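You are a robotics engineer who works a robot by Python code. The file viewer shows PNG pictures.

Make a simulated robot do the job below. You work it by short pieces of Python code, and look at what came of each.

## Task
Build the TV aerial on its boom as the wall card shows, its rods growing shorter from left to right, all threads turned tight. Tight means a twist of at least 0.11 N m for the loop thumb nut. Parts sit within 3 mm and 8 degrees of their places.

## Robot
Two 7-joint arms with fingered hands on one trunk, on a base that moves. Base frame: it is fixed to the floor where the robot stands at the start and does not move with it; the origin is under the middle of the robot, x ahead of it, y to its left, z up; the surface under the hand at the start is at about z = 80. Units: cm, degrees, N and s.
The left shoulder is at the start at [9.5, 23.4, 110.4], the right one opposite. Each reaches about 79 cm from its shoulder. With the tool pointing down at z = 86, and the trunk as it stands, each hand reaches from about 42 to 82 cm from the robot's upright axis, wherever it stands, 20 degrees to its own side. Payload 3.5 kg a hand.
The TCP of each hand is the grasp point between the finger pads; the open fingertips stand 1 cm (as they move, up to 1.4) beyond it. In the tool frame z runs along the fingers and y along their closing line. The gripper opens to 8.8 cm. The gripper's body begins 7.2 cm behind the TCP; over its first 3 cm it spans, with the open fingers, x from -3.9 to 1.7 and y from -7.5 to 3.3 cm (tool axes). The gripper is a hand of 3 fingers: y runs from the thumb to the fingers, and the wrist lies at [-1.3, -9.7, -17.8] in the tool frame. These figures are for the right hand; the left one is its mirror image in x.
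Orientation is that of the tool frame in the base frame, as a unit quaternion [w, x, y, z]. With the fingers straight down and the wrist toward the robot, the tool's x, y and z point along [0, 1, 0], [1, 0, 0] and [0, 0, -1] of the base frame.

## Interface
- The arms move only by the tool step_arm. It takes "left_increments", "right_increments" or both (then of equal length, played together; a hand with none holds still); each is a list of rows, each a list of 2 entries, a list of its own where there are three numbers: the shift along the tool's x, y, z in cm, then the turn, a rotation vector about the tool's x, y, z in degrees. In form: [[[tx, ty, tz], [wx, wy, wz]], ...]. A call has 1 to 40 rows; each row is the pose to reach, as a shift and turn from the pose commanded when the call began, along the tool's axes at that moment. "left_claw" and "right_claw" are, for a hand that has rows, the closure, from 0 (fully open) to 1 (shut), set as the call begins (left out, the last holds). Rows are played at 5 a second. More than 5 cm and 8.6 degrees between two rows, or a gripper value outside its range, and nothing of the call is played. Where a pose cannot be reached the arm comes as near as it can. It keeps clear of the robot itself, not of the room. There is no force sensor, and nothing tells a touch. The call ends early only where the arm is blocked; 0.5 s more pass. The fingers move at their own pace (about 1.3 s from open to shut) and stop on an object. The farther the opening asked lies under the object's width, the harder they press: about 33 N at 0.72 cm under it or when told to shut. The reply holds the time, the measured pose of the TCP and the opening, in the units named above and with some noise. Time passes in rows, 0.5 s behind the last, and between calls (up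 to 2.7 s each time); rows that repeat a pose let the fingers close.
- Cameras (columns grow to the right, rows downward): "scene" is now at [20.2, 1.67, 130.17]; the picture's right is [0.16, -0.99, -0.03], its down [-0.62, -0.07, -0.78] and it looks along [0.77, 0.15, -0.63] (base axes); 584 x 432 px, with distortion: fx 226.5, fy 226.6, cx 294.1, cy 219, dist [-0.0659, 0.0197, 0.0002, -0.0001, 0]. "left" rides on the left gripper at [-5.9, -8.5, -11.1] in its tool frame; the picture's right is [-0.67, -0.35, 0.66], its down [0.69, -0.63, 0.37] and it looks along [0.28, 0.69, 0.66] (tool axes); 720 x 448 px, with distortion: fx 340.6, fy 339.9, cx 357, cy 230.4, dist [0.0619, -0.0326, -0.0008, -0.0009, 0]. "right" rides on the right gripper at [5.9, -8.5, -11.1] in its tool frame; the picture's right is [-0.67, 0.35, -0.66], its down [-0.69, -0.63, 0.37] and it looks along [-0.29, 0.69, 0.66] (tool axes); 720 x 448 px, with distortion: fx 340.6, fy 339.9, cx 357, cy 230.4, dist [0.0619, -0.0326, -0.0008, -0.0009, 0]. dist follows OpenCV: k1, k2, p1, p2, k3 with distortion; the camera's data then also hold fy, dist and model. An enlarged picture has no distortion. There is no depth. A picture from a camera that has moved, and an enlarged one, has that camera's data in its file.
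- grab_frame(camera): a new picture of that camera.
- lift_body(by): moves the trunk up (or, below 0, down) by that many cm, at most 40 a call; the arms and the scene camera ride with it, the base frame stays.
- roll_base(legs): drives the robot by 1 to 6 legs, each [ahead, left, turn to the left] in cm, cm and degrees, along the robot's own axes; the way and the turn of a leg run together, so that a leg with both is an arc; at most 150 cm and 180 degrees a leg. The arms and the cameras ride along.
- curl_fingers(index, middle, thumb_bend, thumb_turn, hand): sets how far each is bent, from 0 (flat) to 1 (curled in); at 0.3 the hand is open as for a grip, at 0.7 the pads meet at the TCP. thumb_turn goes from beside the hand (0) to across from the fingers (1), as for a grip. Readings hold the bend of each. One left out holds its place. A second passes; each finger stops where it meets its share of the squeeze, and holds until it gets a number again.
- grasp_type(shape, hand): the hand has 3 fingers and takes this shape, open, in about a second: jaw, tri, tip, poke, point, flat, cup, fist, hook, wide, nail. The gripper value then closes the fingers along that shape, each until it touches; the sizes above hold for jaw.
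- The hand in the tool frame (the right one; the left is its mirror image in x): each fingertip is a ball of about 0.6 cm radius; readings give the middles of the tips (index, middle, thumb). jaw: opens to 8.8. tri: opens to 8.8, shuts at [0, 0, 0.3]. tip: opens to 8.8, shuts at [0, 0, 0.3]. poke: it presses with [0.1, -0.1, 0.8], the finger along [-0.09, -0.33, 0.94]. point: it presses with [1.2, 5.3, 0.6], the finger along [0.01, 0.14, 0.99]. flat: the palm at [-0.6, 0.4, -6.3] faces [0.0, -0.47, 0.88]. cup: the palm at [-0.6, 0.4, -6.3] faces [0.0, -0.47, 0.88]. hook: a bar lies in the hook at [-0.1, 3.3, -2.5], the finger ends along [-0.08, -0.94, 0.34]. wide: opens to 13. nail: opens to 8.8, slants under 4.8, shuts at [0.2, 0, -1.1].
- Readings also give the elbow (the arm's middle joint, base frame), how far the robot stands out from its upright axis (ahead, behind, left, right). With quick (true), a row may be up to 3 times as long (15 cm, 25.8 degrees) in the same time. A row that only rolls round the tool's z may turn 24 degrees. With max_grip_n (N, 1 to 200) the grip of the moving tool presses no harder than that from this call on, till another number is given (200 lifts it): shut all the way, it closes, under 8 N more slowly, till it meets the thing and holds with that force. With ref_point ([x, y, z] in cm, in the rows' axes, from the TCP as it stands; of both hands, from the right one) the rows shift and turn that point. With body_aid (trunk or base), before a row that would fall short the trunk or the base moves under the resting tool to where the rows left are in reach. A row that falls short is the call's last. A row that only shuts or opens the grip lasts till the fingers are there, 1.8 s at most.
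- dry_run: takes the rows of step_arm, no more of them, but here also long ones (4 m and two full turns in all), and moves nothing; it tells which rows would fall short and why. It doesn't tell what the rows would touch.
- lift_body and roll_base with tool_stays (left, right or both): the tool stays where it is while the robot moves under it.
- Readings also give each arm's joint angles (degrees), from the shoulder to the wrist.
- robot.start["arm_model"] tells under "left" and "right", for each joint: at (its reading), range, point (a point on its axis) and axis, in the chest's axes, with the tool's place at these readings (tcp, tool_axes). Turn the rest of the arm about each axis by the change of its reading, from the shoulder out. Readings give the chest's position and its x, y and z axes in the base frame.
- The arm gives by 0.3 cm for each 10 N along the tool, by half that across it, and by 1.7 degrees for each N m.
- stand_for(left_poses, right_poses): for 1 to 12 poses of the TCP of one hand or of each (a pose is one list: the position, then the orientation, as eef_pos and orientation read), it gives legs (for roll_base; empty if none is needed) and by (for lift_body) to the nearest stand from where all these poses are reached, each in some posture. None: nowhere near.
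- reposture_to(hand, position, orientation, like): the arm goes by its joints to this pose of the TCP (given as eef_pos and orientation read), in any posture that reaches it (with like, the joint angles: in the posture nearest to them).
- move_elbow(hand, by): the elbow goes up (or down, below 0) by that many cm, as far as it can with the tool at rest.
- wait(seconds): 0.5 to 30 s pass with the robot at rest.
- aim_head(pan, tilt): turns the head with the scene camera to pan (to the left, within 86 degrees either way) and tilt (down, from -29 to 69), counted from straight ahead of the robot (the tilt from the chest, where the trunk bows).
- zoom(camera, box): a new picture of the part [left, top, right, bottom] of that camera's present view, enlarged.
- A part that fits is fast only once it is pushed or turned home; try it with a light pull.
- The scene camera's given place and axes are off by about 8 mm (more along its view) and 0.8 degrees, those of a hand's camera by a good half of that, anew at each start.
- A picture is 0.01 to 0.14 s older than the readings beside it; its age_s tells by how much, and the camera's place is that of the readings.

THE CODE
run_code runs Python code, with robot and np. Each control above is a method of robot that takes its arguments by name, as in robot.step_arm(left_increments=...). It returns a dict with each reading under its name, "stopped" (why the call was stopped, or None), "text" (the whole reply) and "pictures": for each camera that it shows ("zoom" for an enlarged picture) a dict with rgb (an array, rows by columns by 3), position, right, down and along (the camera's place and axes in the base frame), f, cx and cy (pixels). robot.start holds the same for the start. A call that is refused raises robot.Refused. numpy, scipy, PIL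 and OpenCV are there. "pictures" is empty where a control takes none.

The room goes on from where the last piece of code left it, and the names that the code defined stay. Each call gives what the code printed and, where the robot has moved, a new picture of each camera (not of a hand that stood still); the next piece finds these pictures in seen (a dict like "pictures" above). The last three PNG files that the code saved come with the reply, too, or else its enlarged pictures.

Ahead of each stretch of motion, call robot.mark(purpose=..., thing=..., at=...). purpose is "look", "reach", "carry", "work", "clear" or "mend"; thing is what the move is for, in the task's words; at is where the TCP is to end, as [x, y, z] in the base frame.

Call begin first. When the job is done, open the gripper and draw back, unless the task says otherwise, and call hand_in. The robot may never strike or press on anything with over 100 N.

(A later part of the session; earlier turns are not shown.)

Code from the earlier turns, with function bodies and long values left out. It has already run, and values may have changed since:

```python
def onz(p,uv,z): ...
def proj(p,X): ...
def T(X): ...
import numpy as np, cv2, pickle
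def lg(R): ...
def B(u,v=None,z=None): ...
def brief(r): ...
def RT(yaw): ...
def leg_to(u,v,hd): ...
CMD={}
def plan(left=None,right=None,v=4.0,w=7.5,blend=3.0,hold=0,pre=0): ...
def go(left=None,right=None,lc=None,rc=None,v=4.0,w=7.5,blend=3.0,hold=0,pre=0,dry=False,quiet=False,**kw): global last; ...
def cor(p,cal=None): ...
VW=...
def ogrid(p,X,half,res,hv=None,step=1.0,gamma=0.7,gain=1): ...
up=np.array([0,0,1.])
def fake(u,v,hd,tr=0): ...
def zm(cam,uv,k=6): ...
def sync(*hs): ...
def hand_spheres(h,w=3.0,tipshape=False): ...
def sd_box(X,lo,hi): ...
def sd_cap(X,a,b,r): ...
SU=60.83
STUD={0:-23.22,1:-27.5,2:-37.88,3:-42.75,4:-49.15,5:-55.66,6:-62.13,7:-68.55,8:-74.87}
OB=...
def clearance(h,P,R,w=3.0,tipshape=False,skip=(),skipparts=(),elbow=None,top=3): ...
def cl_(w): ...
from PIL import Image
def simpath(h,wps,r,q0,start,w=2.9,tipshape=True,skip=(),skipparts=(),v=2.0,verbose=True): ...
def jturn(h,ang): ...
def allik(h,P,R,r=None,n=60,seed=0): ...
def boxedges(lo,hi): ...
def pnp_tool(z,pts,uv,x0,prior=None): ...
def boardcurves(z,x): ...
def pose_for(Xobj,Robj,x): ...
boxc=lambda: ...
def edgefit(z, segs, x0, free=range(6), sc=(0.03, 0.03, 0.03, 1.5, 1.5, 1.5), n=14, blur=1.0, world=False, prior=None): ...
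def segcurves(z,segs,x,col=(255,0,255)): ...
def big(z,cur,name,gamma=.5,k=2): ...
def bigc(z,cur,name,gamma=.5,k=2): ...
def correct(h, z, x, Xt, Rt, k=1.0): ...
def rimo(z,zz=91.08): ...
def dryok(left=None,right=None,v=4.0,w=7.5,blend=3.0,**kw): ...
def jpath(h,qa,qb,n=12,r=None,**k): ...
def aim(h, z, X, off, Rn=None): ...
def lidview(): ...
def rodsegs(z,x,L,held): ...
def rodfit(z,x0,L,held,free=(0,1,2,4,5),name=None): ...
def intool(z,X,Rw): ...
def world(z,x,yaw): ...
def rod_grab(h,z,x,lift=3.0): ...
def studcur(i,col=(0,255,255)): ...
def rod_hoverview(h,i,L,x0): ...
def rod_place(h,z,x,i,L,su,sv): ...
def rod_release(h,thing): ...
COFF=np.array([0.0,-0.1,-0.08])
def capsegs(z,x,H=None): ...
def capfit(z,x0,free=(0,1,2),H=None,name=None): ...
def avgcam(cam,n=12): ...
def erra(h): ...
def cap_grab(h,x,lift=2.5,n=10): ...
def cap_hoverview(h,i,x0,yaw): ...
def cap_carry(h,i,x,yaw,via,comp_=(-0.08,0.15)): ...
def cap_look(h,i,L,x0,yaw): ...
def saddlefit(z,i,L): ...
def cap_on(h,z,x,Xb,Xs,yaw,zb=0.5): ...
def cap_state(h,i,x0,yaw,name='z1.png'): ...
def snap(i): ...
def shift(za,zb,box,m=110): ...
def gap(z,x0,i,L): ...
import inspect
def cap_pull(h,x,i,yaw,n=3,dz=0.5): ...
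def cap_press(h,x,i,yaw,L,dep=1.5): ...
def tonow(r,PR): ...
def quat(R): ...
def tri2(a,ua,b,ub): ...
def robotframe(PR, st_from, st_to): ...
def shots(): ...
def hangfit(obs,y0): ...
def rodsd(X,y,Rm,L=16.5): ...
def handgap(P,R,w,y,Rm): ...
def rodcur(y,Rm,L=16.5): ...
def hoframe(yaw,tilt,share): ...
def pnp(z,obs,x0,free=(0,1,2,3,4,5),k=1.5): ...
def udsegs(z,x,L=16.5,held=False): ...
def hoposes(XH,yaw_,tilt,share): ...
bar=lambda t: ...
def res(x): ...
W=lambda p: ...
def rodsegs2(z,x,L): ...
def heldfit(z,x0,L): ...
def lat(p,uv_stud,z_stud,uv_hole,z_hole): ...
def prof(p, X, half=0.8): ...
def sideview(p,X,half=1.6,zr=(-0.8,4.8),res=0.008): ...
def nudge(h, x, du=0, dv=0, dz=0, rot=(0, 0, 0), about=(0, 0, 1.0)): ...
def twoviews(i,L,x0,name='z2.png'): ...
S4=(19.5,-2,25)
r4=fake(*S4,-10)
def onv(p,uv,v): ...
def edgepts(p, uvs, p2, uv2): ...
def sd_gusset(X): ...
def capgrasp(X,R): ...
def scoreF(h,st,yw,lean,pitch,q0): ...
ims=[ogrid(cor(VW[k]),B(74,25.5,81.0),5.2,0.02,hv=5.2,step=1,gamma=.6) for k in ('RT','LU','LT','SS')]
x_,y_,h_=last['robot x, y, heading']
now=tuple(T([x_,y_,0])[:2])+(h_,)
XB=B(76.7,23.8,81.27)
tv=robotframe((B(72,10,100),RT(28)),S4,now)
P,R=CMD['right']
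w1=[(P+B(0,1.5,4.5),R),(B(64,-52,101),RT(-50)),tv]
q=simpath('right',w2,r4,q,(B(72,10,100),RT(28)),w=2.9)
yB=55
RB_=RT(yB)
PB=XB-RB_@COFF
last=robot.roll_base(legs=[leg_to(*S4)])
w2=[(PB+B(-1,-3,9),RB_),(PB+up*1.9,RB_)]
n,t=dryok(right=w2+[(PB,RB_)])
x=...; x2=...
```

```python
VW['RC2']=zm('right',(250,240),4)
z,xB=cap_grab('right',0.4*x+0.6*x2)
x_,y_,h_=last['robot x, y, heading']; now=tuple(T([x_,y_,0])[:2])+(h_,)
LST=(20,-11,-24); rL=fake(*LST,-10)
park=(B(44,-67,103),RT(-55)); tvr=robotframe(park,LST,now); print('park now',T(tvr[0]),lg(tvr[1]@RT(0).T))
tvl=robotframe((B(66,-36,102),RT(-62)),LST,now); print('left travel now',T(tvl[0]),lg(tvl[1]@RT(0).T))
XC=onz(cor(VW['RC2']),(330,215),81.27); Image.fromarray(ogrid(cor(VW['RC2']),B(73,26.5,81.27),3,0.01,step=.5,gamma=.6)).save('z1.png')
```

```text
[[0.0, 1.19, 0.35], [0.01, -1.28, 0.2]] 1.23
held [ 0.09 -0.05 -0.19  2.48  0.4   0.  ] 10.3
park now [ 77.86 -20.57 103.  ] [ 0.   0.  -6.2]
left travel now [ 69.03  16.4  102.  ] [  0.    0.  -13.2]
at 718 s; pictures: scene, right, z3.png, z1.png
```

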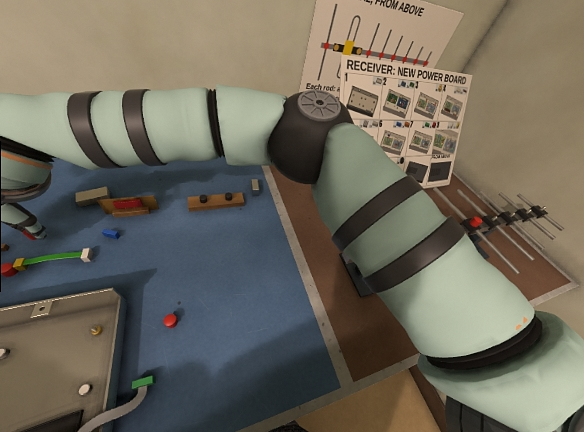

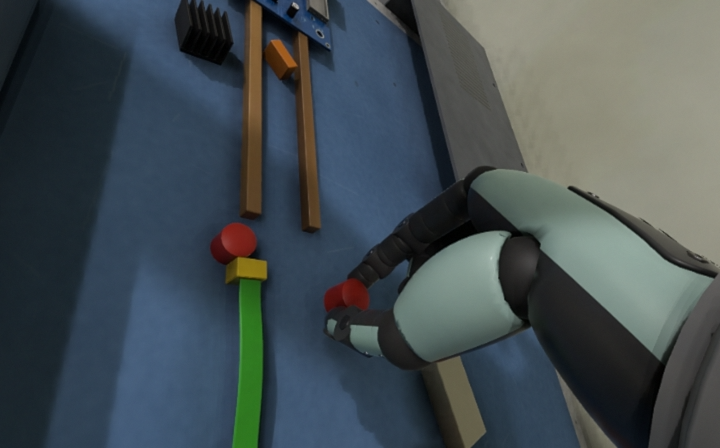

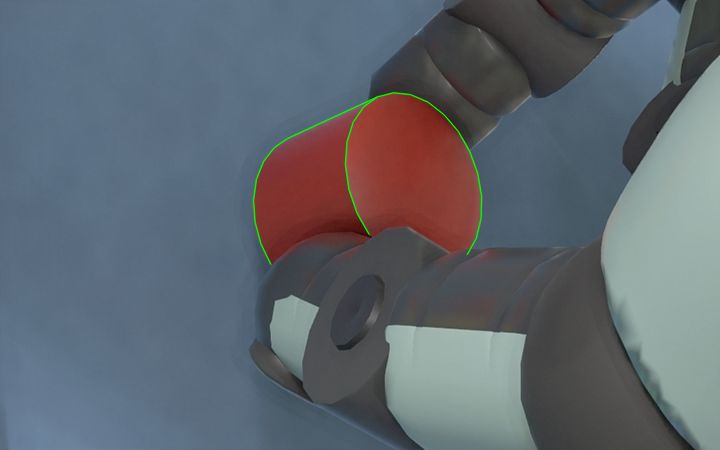

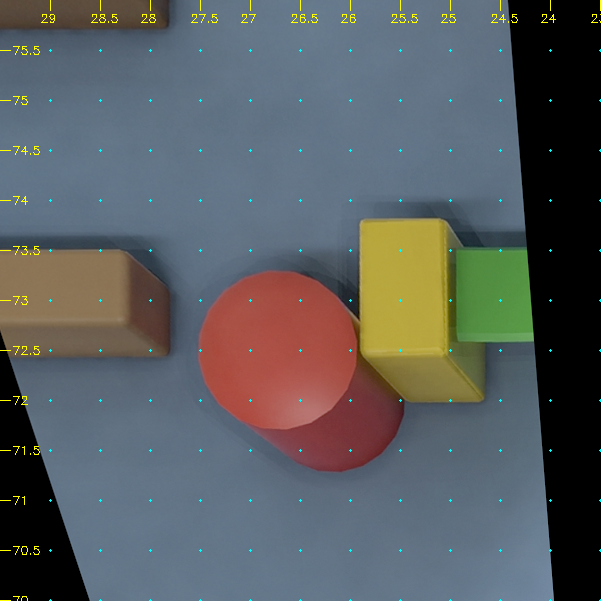

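```python
XC=B(72.5,26.75,81.27); yC=10; RC_=RT(yC); PC=XC-RC_@COFF
print(clearance('left',PC,RC_,2.8,True,top=5))
P,R=CMD['right']
wr=[(P+up*5+B(0,-3,0),R),(B(78,0,98),RT(22)),tvr]
wl=[(B(67,38,101),RT(10)),(PC+B(-1,3,9),RC_),(PC+up*1.9,RC_)]
def handsgap(wl,wr,**k):
    pl=plan(left=wl,right=wr,**k); C1,r1,n1=hand_spheres('left',3,True); C2,r2,n2=hand_spheres('right',3,True)
    return min(float((np.linalg.norm((a[0]+C1@a[1].T)[:,None]-(b[0]+C2@b[1].T)[None],axis=2)-r1[:,None]-r2[None]).min()) for a,b in zip(pl['left'],pl['right']))
g_=handsgap(wl,wr); print('gap',g_)
simpath('right',wr,last,last['right_joint angles'],CMD['right'],w=1.5); simpath('left',wl,last,last['left_joint angles'],CMD['left'],w=2.8)
n,t=dryok(left=wl,right=wr); print(t)
if t.startswith('every') and g_>4:
    robot.mark(purpose='reach',thing='red cap',at=[float(v) for v in PC])
    go(left=wl,right=wr,lc=cl_(2.7))
    z=zm('left',(392,305),3.5); x,s=capfit(z,intool(z,XC,RC_)*np.array([1,1,1,0,0,0]),free=(0,1),name='z1.png'); print(x,s,world(z,x,yC))
    x2,s2=capfit(z,x,free=(0,1,2)); print(x2,s2)
```

```text
[(0.29, 'table', 'indextip'), (0.56, 'yplug', 'indextip'), (1.12, 'rails', 'indextip'), (1.53, 'cable', 'indextip'), (1.61, 'chassis', 'thenar')]
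gap 14.23538700674866
right short 0.0 margin 11 q [150.0, 92.0, -96.0, 113.0, -124.0, 105.0, -148.0] elb [ 53. -44. 113.] [(0.67, 'misc', 'thumbtip', 0), (2.38, 'cable', 'thumbtip', 0)]
left short 0.0 margin 20 q [125.0, 79.0, -101.0, 124.0, 85.0, -74.0, 102.0] elb [ 45.  48. 109.] [(1.37, 'yplug', 'indextip', 14), (1.89, 'cable', 'indextip', 14), (1.92, 'rails', 'indextip', 14), (2.19, 'table', 'indextip', 14), (2.25, 'chassis', 'thumbtip', 14)]
every row is in reach
t=721.7 stop=None
 left: T=[73.03 26.84 83.17] rot=[-0.1  0.1 10.1] w=2.73 q=[124, 79, -100, 124, 85, -74, 102] elb=[ 45.  48. 109.]
 right: T=[ 77.93 -20.62 103.  ] rot=[ 0.4  0.3 -6.1] w=1.11 q=[148, 93, -93, 114, -124, 106, -148] elb=[ 53. -44. 113.]
 base T=[19.92 -1.74] hd=24.8 chest=[28.03 -0.39 98.02] cx=[0.8438, 0.3888, -0.37] travel=[-7.5, 38.0] out=[61.4, 25.5, 51.8, 54.8]
  err left [0.43 0.08 0.08] [-0.1   0.06  0.07]
  err right [ 0.07 -0.05  0.  ] [0.39 0.27 0.12]
[ 0.01 -0.42  1.94  0.    0.    0.  ] 10.286348415976192 (array([72.41, 26.81, 81.27]), array([0.01, 0.02, 0.01]))
[-0.   -0.43  1.91  0.    0.    0.  ] 10.302695566751556
at 722 s; pictures: scene, right, left, z1.png
```

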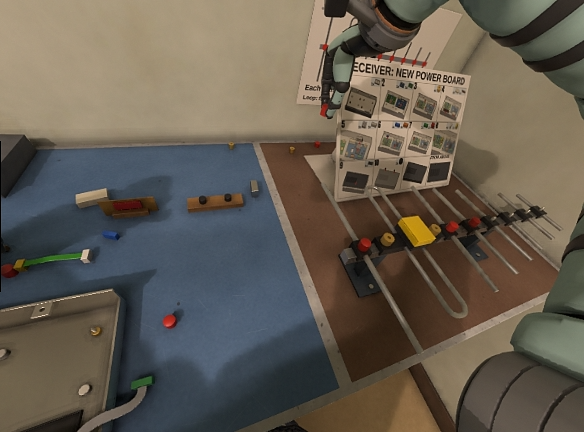

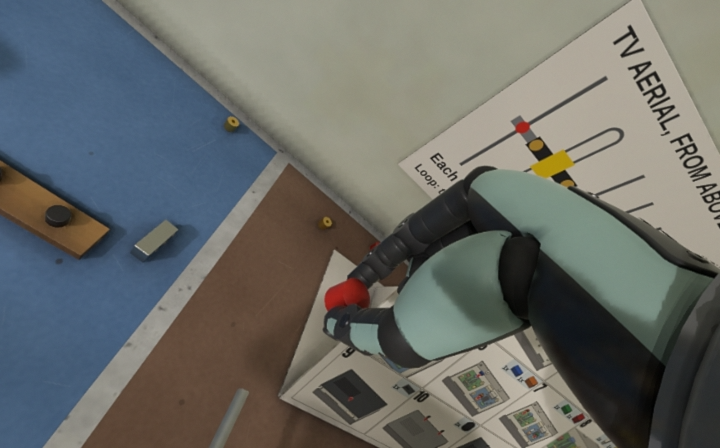

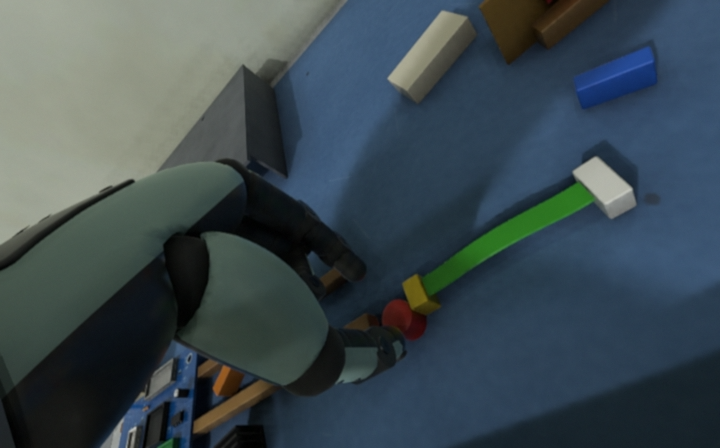

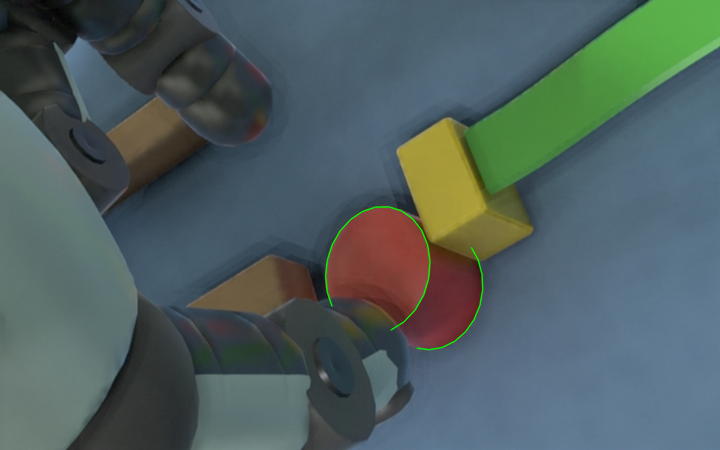

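```python
z,xC=cap_grab('left',x2+[0.04,0,0,0,0,0])
z=zm('right',(345,305),5); xB,s=capfit(z,xB,free=(0,1,2,3,4),name='z1.png'); print(xB,s,last['right_fingertips'])
```

```text
[[-0.11, 1.17, 0.32], [-0.01, -1.15, 0.15]] 1.49
held [-0.    0.05 -0.3   2.88 -0.54  0.  ] 9.2
[ 0.1  -0.08 -0.25  2.07  0.56  0.  ] 9.801975653709766 [[-0.02, 1.07, 0.33], [-0.66, -0.32, -4.41], [0.13, -1.23, 0.26]]
at 726 s; pictures: scene, left, z3.png, z1.png
```

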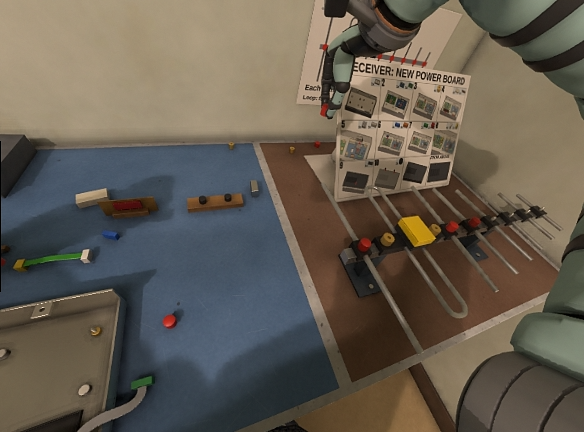

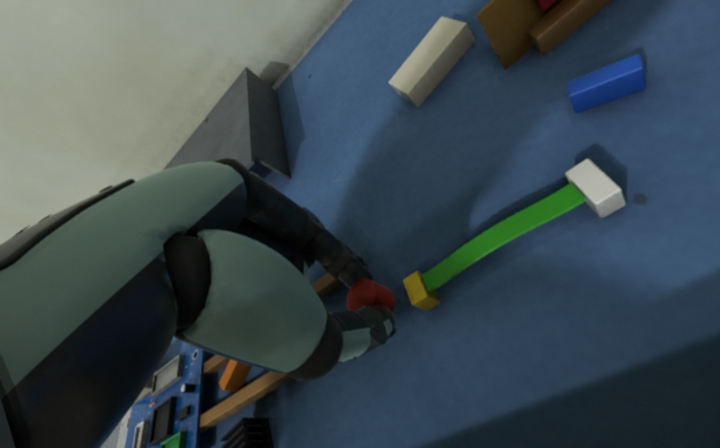

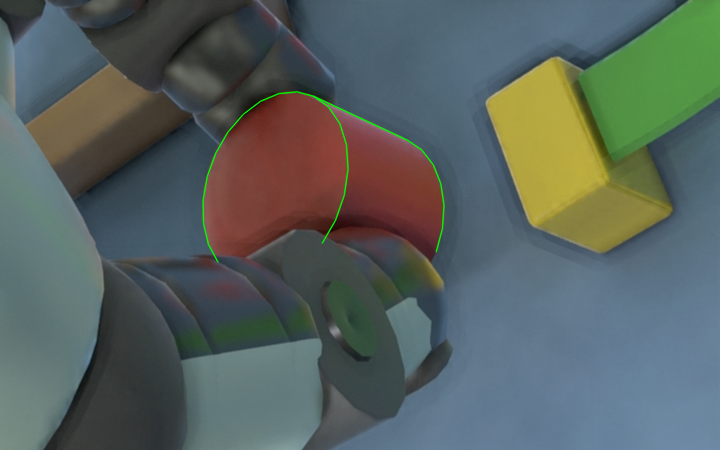

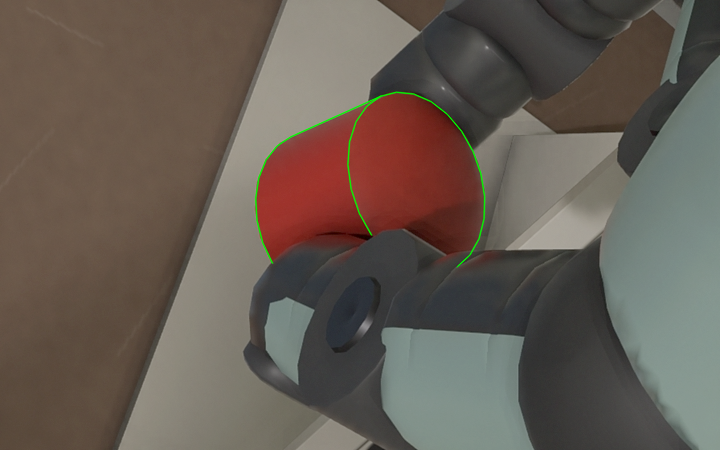

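```python
P,R=CMD['left']; wl=[(P+up*7,R),tvl]
n,t=dryok(left=wl); print(t)
robot.mark(purpose='carry',thing='red cap',at=[float(v) for v in B(SU,STUD[8],91.2)])
if t.startswith('every'):
    go(left=wl,quiet=True)
    last=robot.roll_base(legs=[leg_to(*LST)]); sync(); brief(last)
    yaw=-72
    Ph,Rh=pose_for(B(SU-0.08,STUD[8]+0.1,92.75),RT(yaw),np.r_[xB[:3],xB[3:5]*0.7,0])
    wp=[(Ph+B(-3,2,5),Rh),(Ph,Rh)]
    simpath('right',wp+[(Ph-up*1.7,Rh)],last,last['right_joint angles'],CMD['right'],w=2.4,skip=('studs',))
    n,t=dryok(right=wp+[(Ph-up*2.5,Rh)]); print(t)
    if t.startswith('every'):
        go(right=wp,v=3.0,blend=2)
        z,x,Xb,Xs=cap_look('right',8,11.3,xB,yaw)
```

```text
every row is in reach
t=730.4 stop=None
 left: T=[ 65.98 -36.5  102.1 ] rot=[  0.1   0.1 -62.1] w=1.5 q=[146, 74, -87, 115, 123, -84, 78] elb=[ 71.   0. 116.]
 right: T=[ 43.73 -67.25 102.98] rot=[  0.3   0.  -55. ] w=1.19 q=[148, 93, -93, 113, -124, 107, -148] elb=[  9. -64. 113.]
 base T=[ 19.84 -10.99] hd=-24.0 chest=[ 26.41 -16.6   97.87] cx=[0.8463, -0.3813, -0.372] travel=[-7.5, 37.9] out=[57.6, 26.0, 47.3, 54.7]
right short 0.0 margin 23 q [127.0, 59.0, -97.0, 77.0, -133.0, 93.0, -127.0] elb [ 28. -64. 109.] [(0.23, 'rod8', 'thumbtip', 13), (0.99, 'boom', 'thumbtip', 13), (2.72, 'rod7', 'thumbtip', 13)]
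every row is in reach
t=733.4 stop=None
 left: T=[ 66.   -36.5  102.09] rot=[  0.1   0.1 -61.9] w=1.41 q=[146, 74, -87, 115, 123, -84, 78] elb=[ 70.   0. 116.]
 right: T=[ 60.69 -74.94  92.75] rot=[ -0.8  -1.6 -71.9] w=1.19 q=[129, 60, -96, 77, -133, 95, -130] elb=[ 28. -64. 110.]
 base T=[ 19.86 -10.97] hd=-24.0 chest=[ 26.36 -16.63  97.77] cx=[0.8463, -0.3804, -0.3729] travel=[-7.5, 37.9] out=[75.6, 26.0, 47.3, 43.8]
  err right [ 0.01 -0.06  0.25] [-0.01 -0.32  0.14]
cap [ 0.09  0.02 -0.22  3.29 -0.01  0.  ] 10.3 bottom [ 60.74 -75.02  91.43] tilt [1.4 1.2]
  depth scores [7.2 8.1 8.6 8.7 8.8 8.7 8.4 8.  7.5] dz -0.01
stud [ 60.89 -74.86  89.89] 8.8 offset [ 0.15  0.16 -1.54] err [-0.02 -0.19 -0.02]
at 733 s; pictures: scene, right, left, z1.png
```

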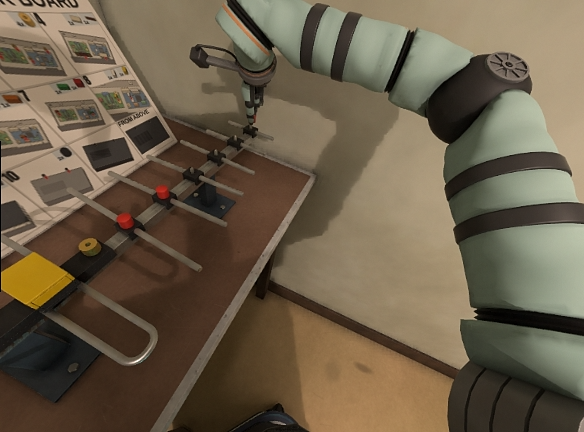

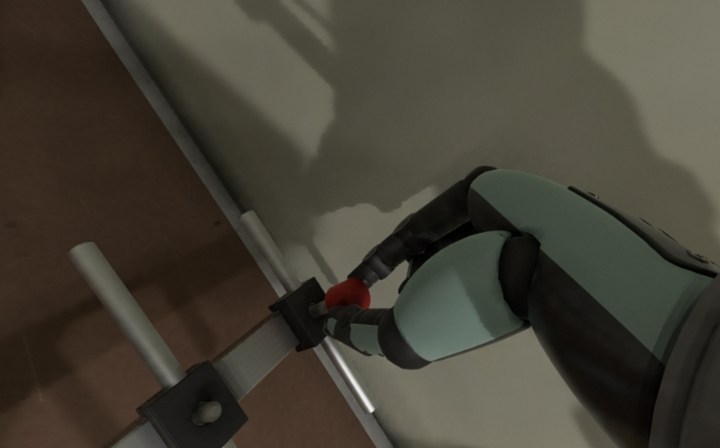

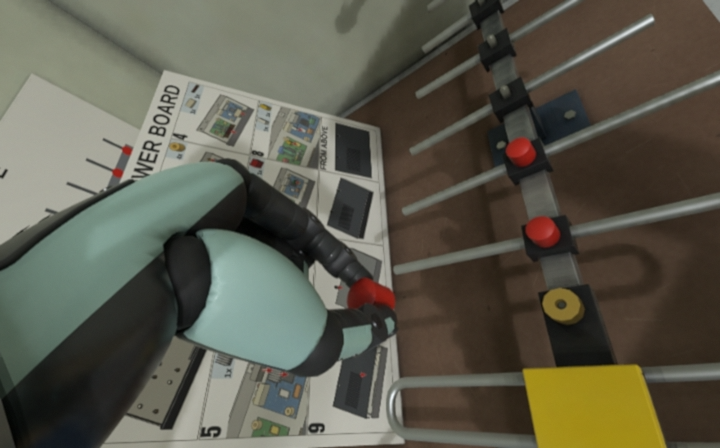

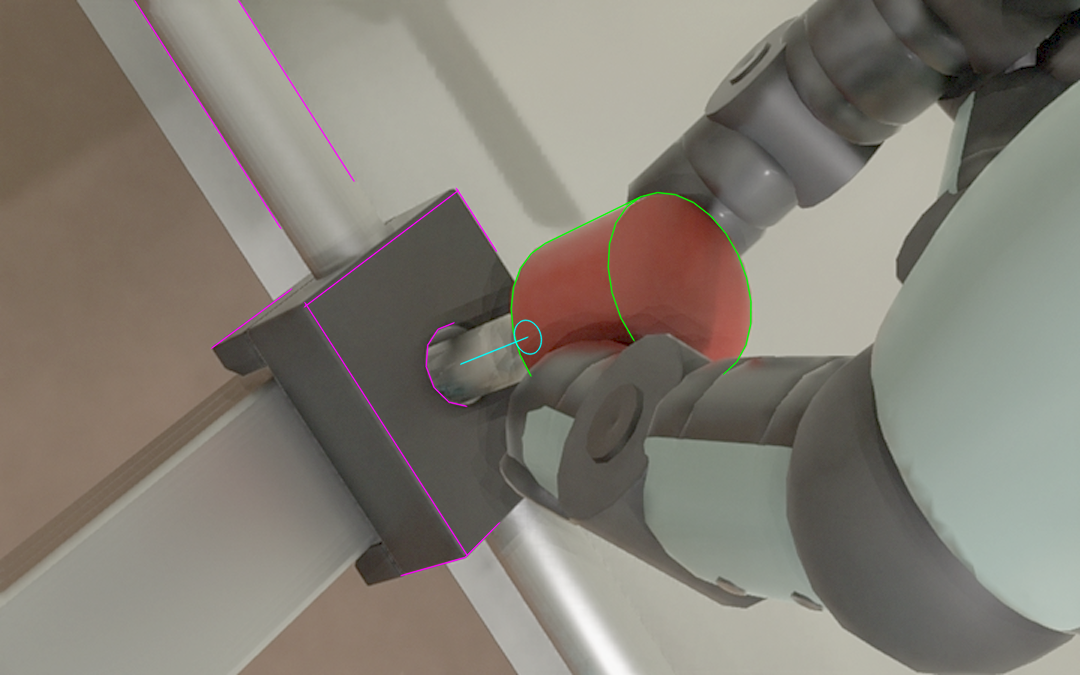

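```python
def capviews(h,i,z):
    sp=cor(dict(robot.grab_frame(camera='scene')['pictures']['scene'],cam='scene')); zs=zm('scene',proj(sp,B(SU,STUD[i],91)),14)
    Image.fromarray(np.hstack([sideview(zs,B(SU,STUD[i],88.87)),sideview(z,B(SU,STUD[i],88.87))])).save('z2.png')
capviews('right',8,z)
```

```text
right in view = [-0.87 -0.49  0.  ]
right in view = [-0.96  0.28  0.  ]
at 733 s; pictures: z2.png
```

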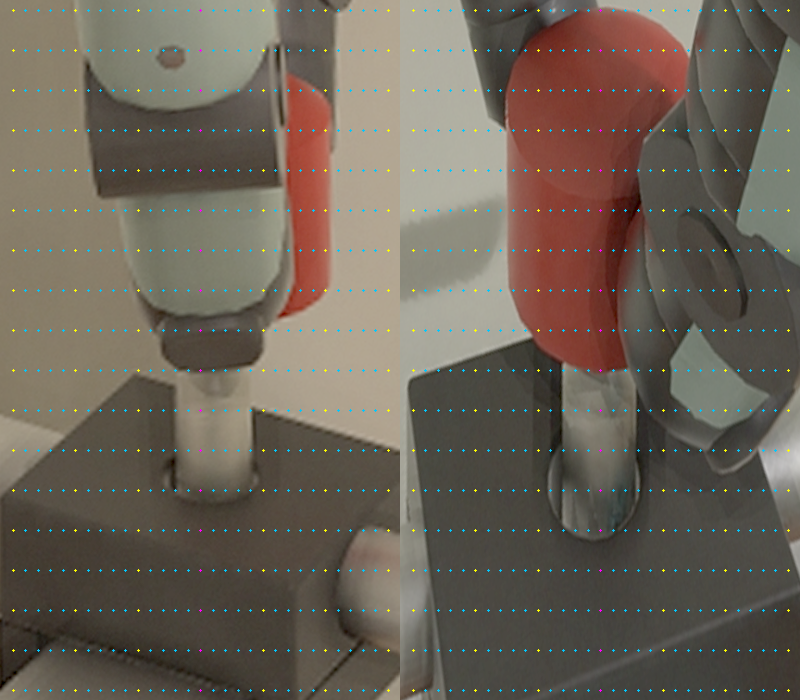

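```python
Xs2=Xb+B(0.11,0.09,T(Xs-Xb)[2])
cap_on('right',z,x,Xb,Xs2,yaw,zb=0.17)
x,im=cap_state('right',8,x,yaw)
```

```text
cap [ 0.1  -0.04 -0.27  3.34 -0.83  0.  ] 10.3 bottom [ 60.78 -74.88  90.16] tilt [-0.2  1.2] err [-0.05 -0.19  0.03] [-0.   -0.16  0.15] [[0.06, 1.07, 0.36], [-0.01, -1.29, 0.22]] 1.18
at 735 s; pictures: scene, right, z1.png
```

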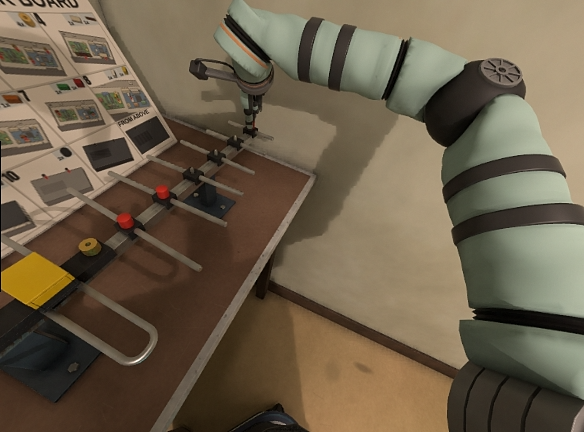

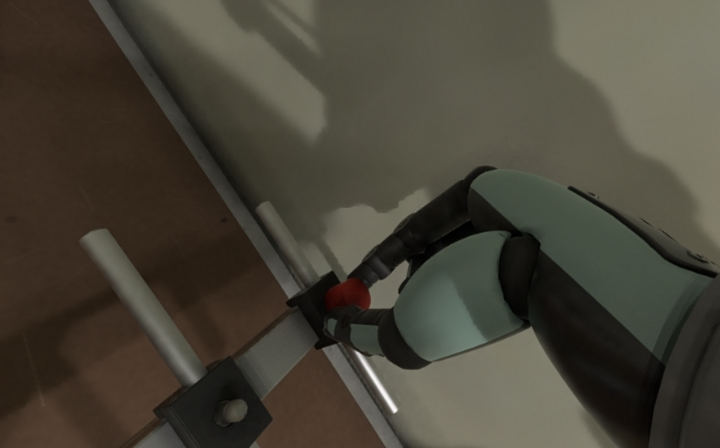

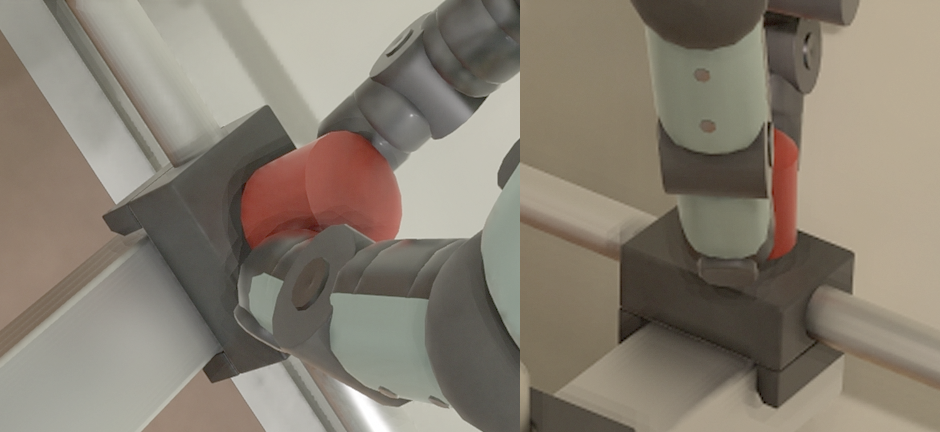

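```python
x=cap_press('right',x,8,yaw,11.3,dep=1.55)
```

```text
press err [ 0.05 -0.    1.23] [[-0.11, 1.8, 0.28], [0.03, -1.87, 0.18]]
cap [-0.02 -0.02  1.67  3.34  0.65  0.  ] 10.5 bottom [ 60.94 -74.85  90.02] tilt [0.7 0. ] err [ 0.07 -0.1   0.15] [-0.06 -0.1   0.18] [[0.05, 1.72, 0.29], [0.03, -1.87, 0.18]] 2.5
gap 0.12297445207266211
at 740 s; pictures: scene, right, z1.png, z2.png
```

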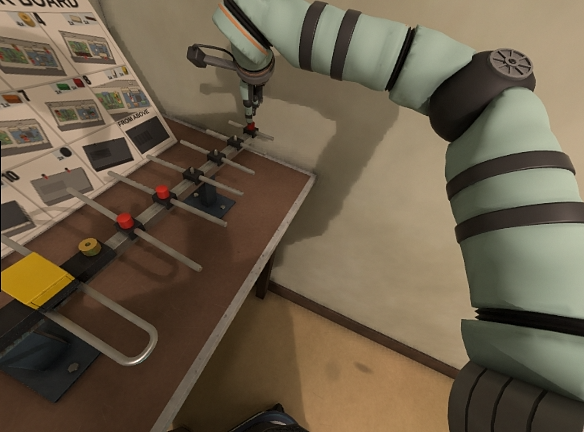

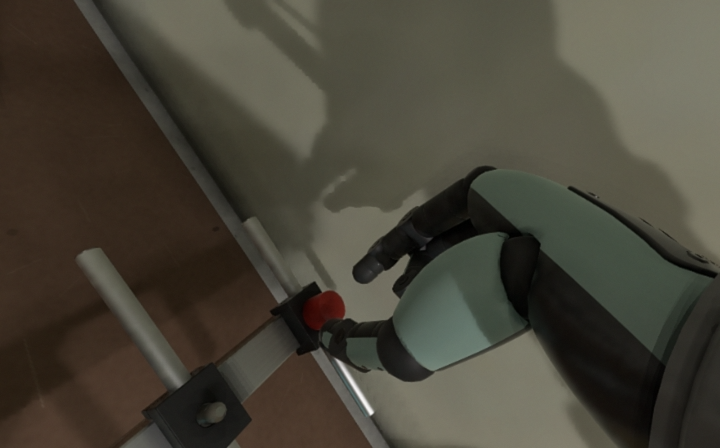

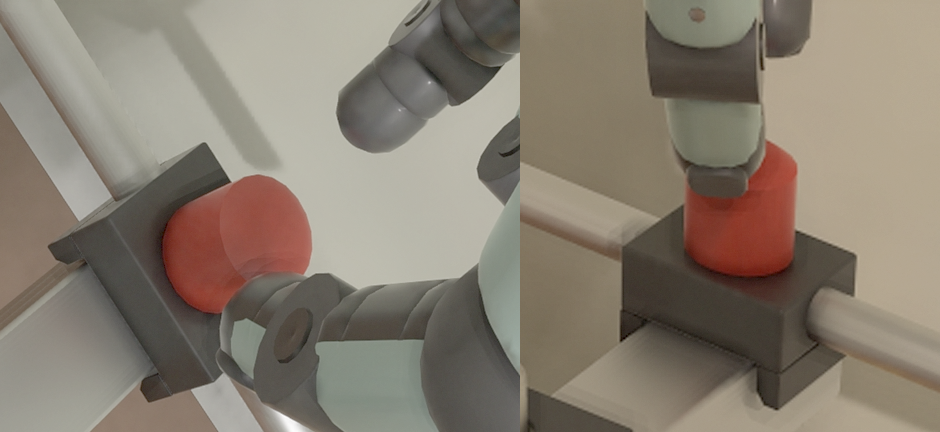

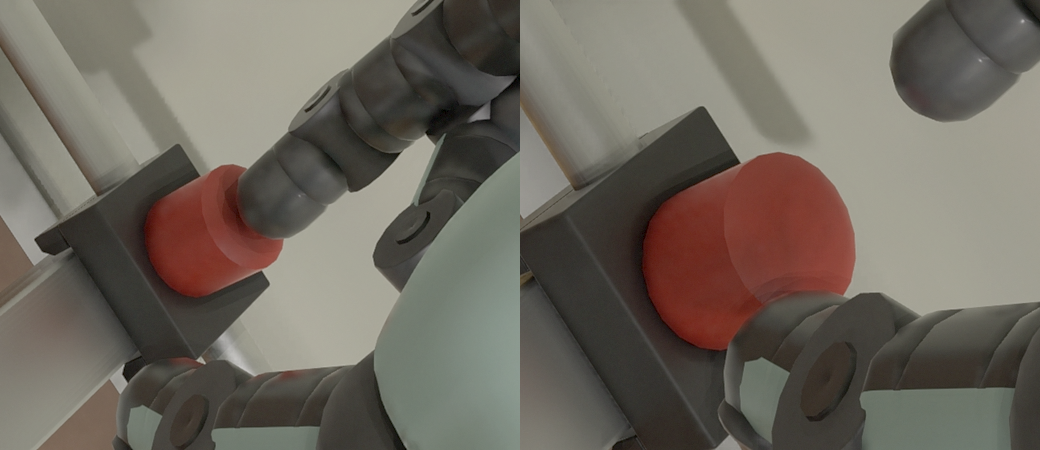

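```python
x,im=cap_pull('right',x,8,yaw)
```

```text
cap [-0.   -0.18  0.24  3.5   0.62  0.  ] 9.8 bottom [ 60.81 -74.85  89.92] tilt [ 0.7 -0.1] err [-0.04 -0.15 -0.1 ] [-0.06 -0.11 -0.01] [[-0.05, 1.11, 0.33], [0.01, -1.45, 0.21]] 1.61
at 743 s; pictures: scene, right, z1.png
```

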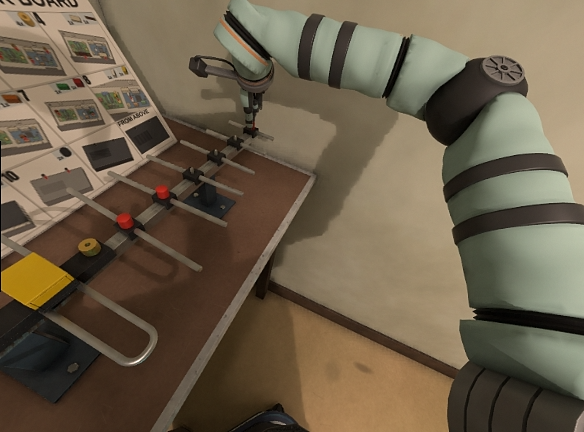

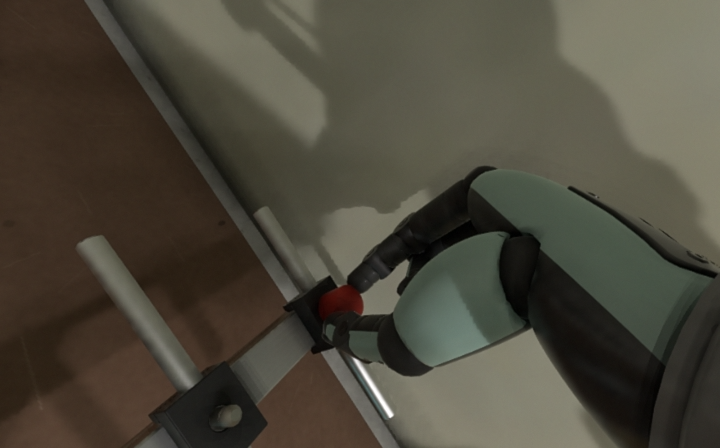

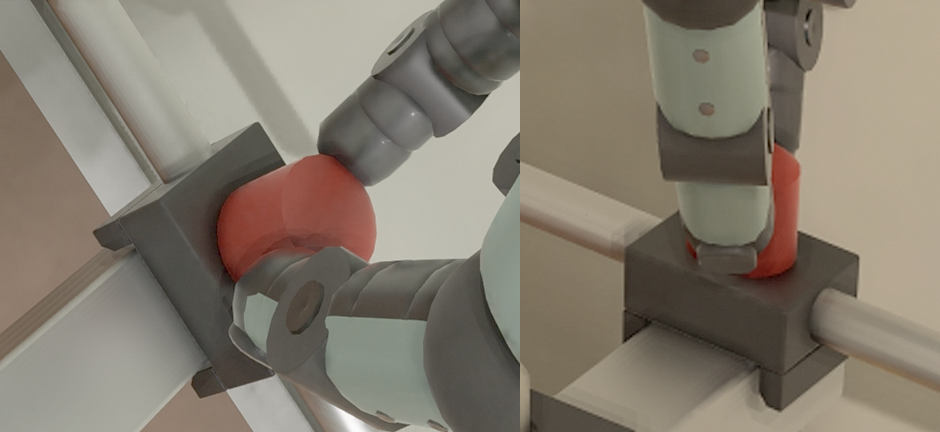

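```python
OB['cap8']=lambda X:sd_cap(X,(SU,STUD[8],89.9),(SU,STUD[8],90.6),0.95)
P,R=CMD['right']
robot.mark(purpose='clear',thing='red cap',at=[float(v) for v in P+up*4])
go(right=[(P+up*0.3,R)],rc=cl_(2.8),pre=1,quiet=True,max_grip_n=200)
z=zm('left',(378,305),5); xC,s=capfit(z,xC,free=(0,1,2,3,4)); print(xC,s)
yaw=-72
Ph,Rh=pose_for(B(SU,STUD[6]+0.05,92.75),RT(yaw),np.r_[xC[:3],xC[3:5]*0.7,0])
wr=[(P+up*5,R),(B(52,-72,101),RT(-62)),(B(43,-68,103),RT(-55))]
wl=[(B(65,-42,101),RT(-64)),(Ph+B(0,3,4),Rh),(Ph,Rh)]
g_=handsgap(wl,wr,v=2.5); print('gap',g_)
simpath('right',wr,last,last['right_joint angles'],CMD['right'],w=2.8); simpath('left',wl+[(Ph-up*1.7,Rh)],last,last['left_joint angles'],CMD['left'],w=2.4,skip=('studs',))
n,t=dryok(left=wl,right=wr); print(t); print(dryok(left=wl+[(Ph-up*2.6,Rh)],right=wr))
if t.startswith('every') and g_>4:
    robot.mark(purpose='carry',thing='red cap',at=[float(v) for v in Ph-up*1.6])
    go(left=wl,right=wr,v=2.5,blend=2)
    z,x,Xb,Xs=cap_look('left',6,16.5,xC,yaw); capviews('left',6,z)
```

```text
[ 0.03  0.09 -0.28  2.64 -0.42  0.  ] 9.967003373384921
gap 6.4641761368085096
right short 0.0 margin 22 q [148.0, 94.0, -94.0, 113.0, -124.0, 106.0, -150.0] elb [  9. -64. 113.] [(0.84, 'cap8', 'thumbtip', 0), (1.35, 'studs', 'thumbtip', 0), (1.62, 'rod8', 'thumbtip', 0), (2.48, 'boom', 'thumbtip', 0)]
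left short 0.0 margin 25 q [130.0, 26.0, -87.0, 68.0, 104.0, -67.0, 62.0] elb [ 65. -24. 108.] [(0.22, 'rod6', 'indextip', 17), (0.94, 'boom', 'thumbtip', 17), (2.65, 'postR', 'thumbtip', 17), (2.71, 'rod5', 'thumbtip', 17), (2.97, 'rod7', 'indextip', 17)]
every row is in reach
(10, 'every row is in reach')
t=748.8 stop=None
 left: T=[ 60.68 -62.36  92.41] rot=[ -0.1  -1.9 -72.1] w=1.39 q=[132, 25, -85, 66, 106, -70, 62] elb=[ 64. -23. 109.]
 right: T=[ 43.01 -68.17 103.13] rot=[  0.3  -0.1 -54.9] w=2.81 q=[148, 94, -93, 113, -124, 107, -150] elb=[  9. -64. 113.]
 base T=[ 19.84 -10.98] hd=-24.0 chest=[ 26.3  -16.56  97.95] cx=[0.8473, -0.3803, -0.3707] travel=[-7.5, 37.9] out=[67.8, 26.0, 29.6, 55.3]
  err left [-0.1  -0.35 -0.06] [ 0.25 -0.16 -0.11]
  err right [ 0.01 -0.17  0.13] [ 0.2  -0.16  0.05]
cap [ 0.01  0.07 -0.36  3.25 -0.2   0.  ] 8.9 bottom [ 60.77 -62.27  91.57] tilt [1.5 0.6]
  depth scores [5.5 5.9 6.7 6.7 6.5 6.  5.8 5.7 5.8] dz -0.1
stud [ 61.01 -62.23  89.99] 6.7 offset [ 0.24  0.04 -1.58] err [-0.03 -0.24  0.01]
right in view = [-0.78 -0.63  0.  ]
right in view = [-0.58 -0.82  0.  ]
at 749 s; pictures: scene, right, left, z1.png, z2.png
```

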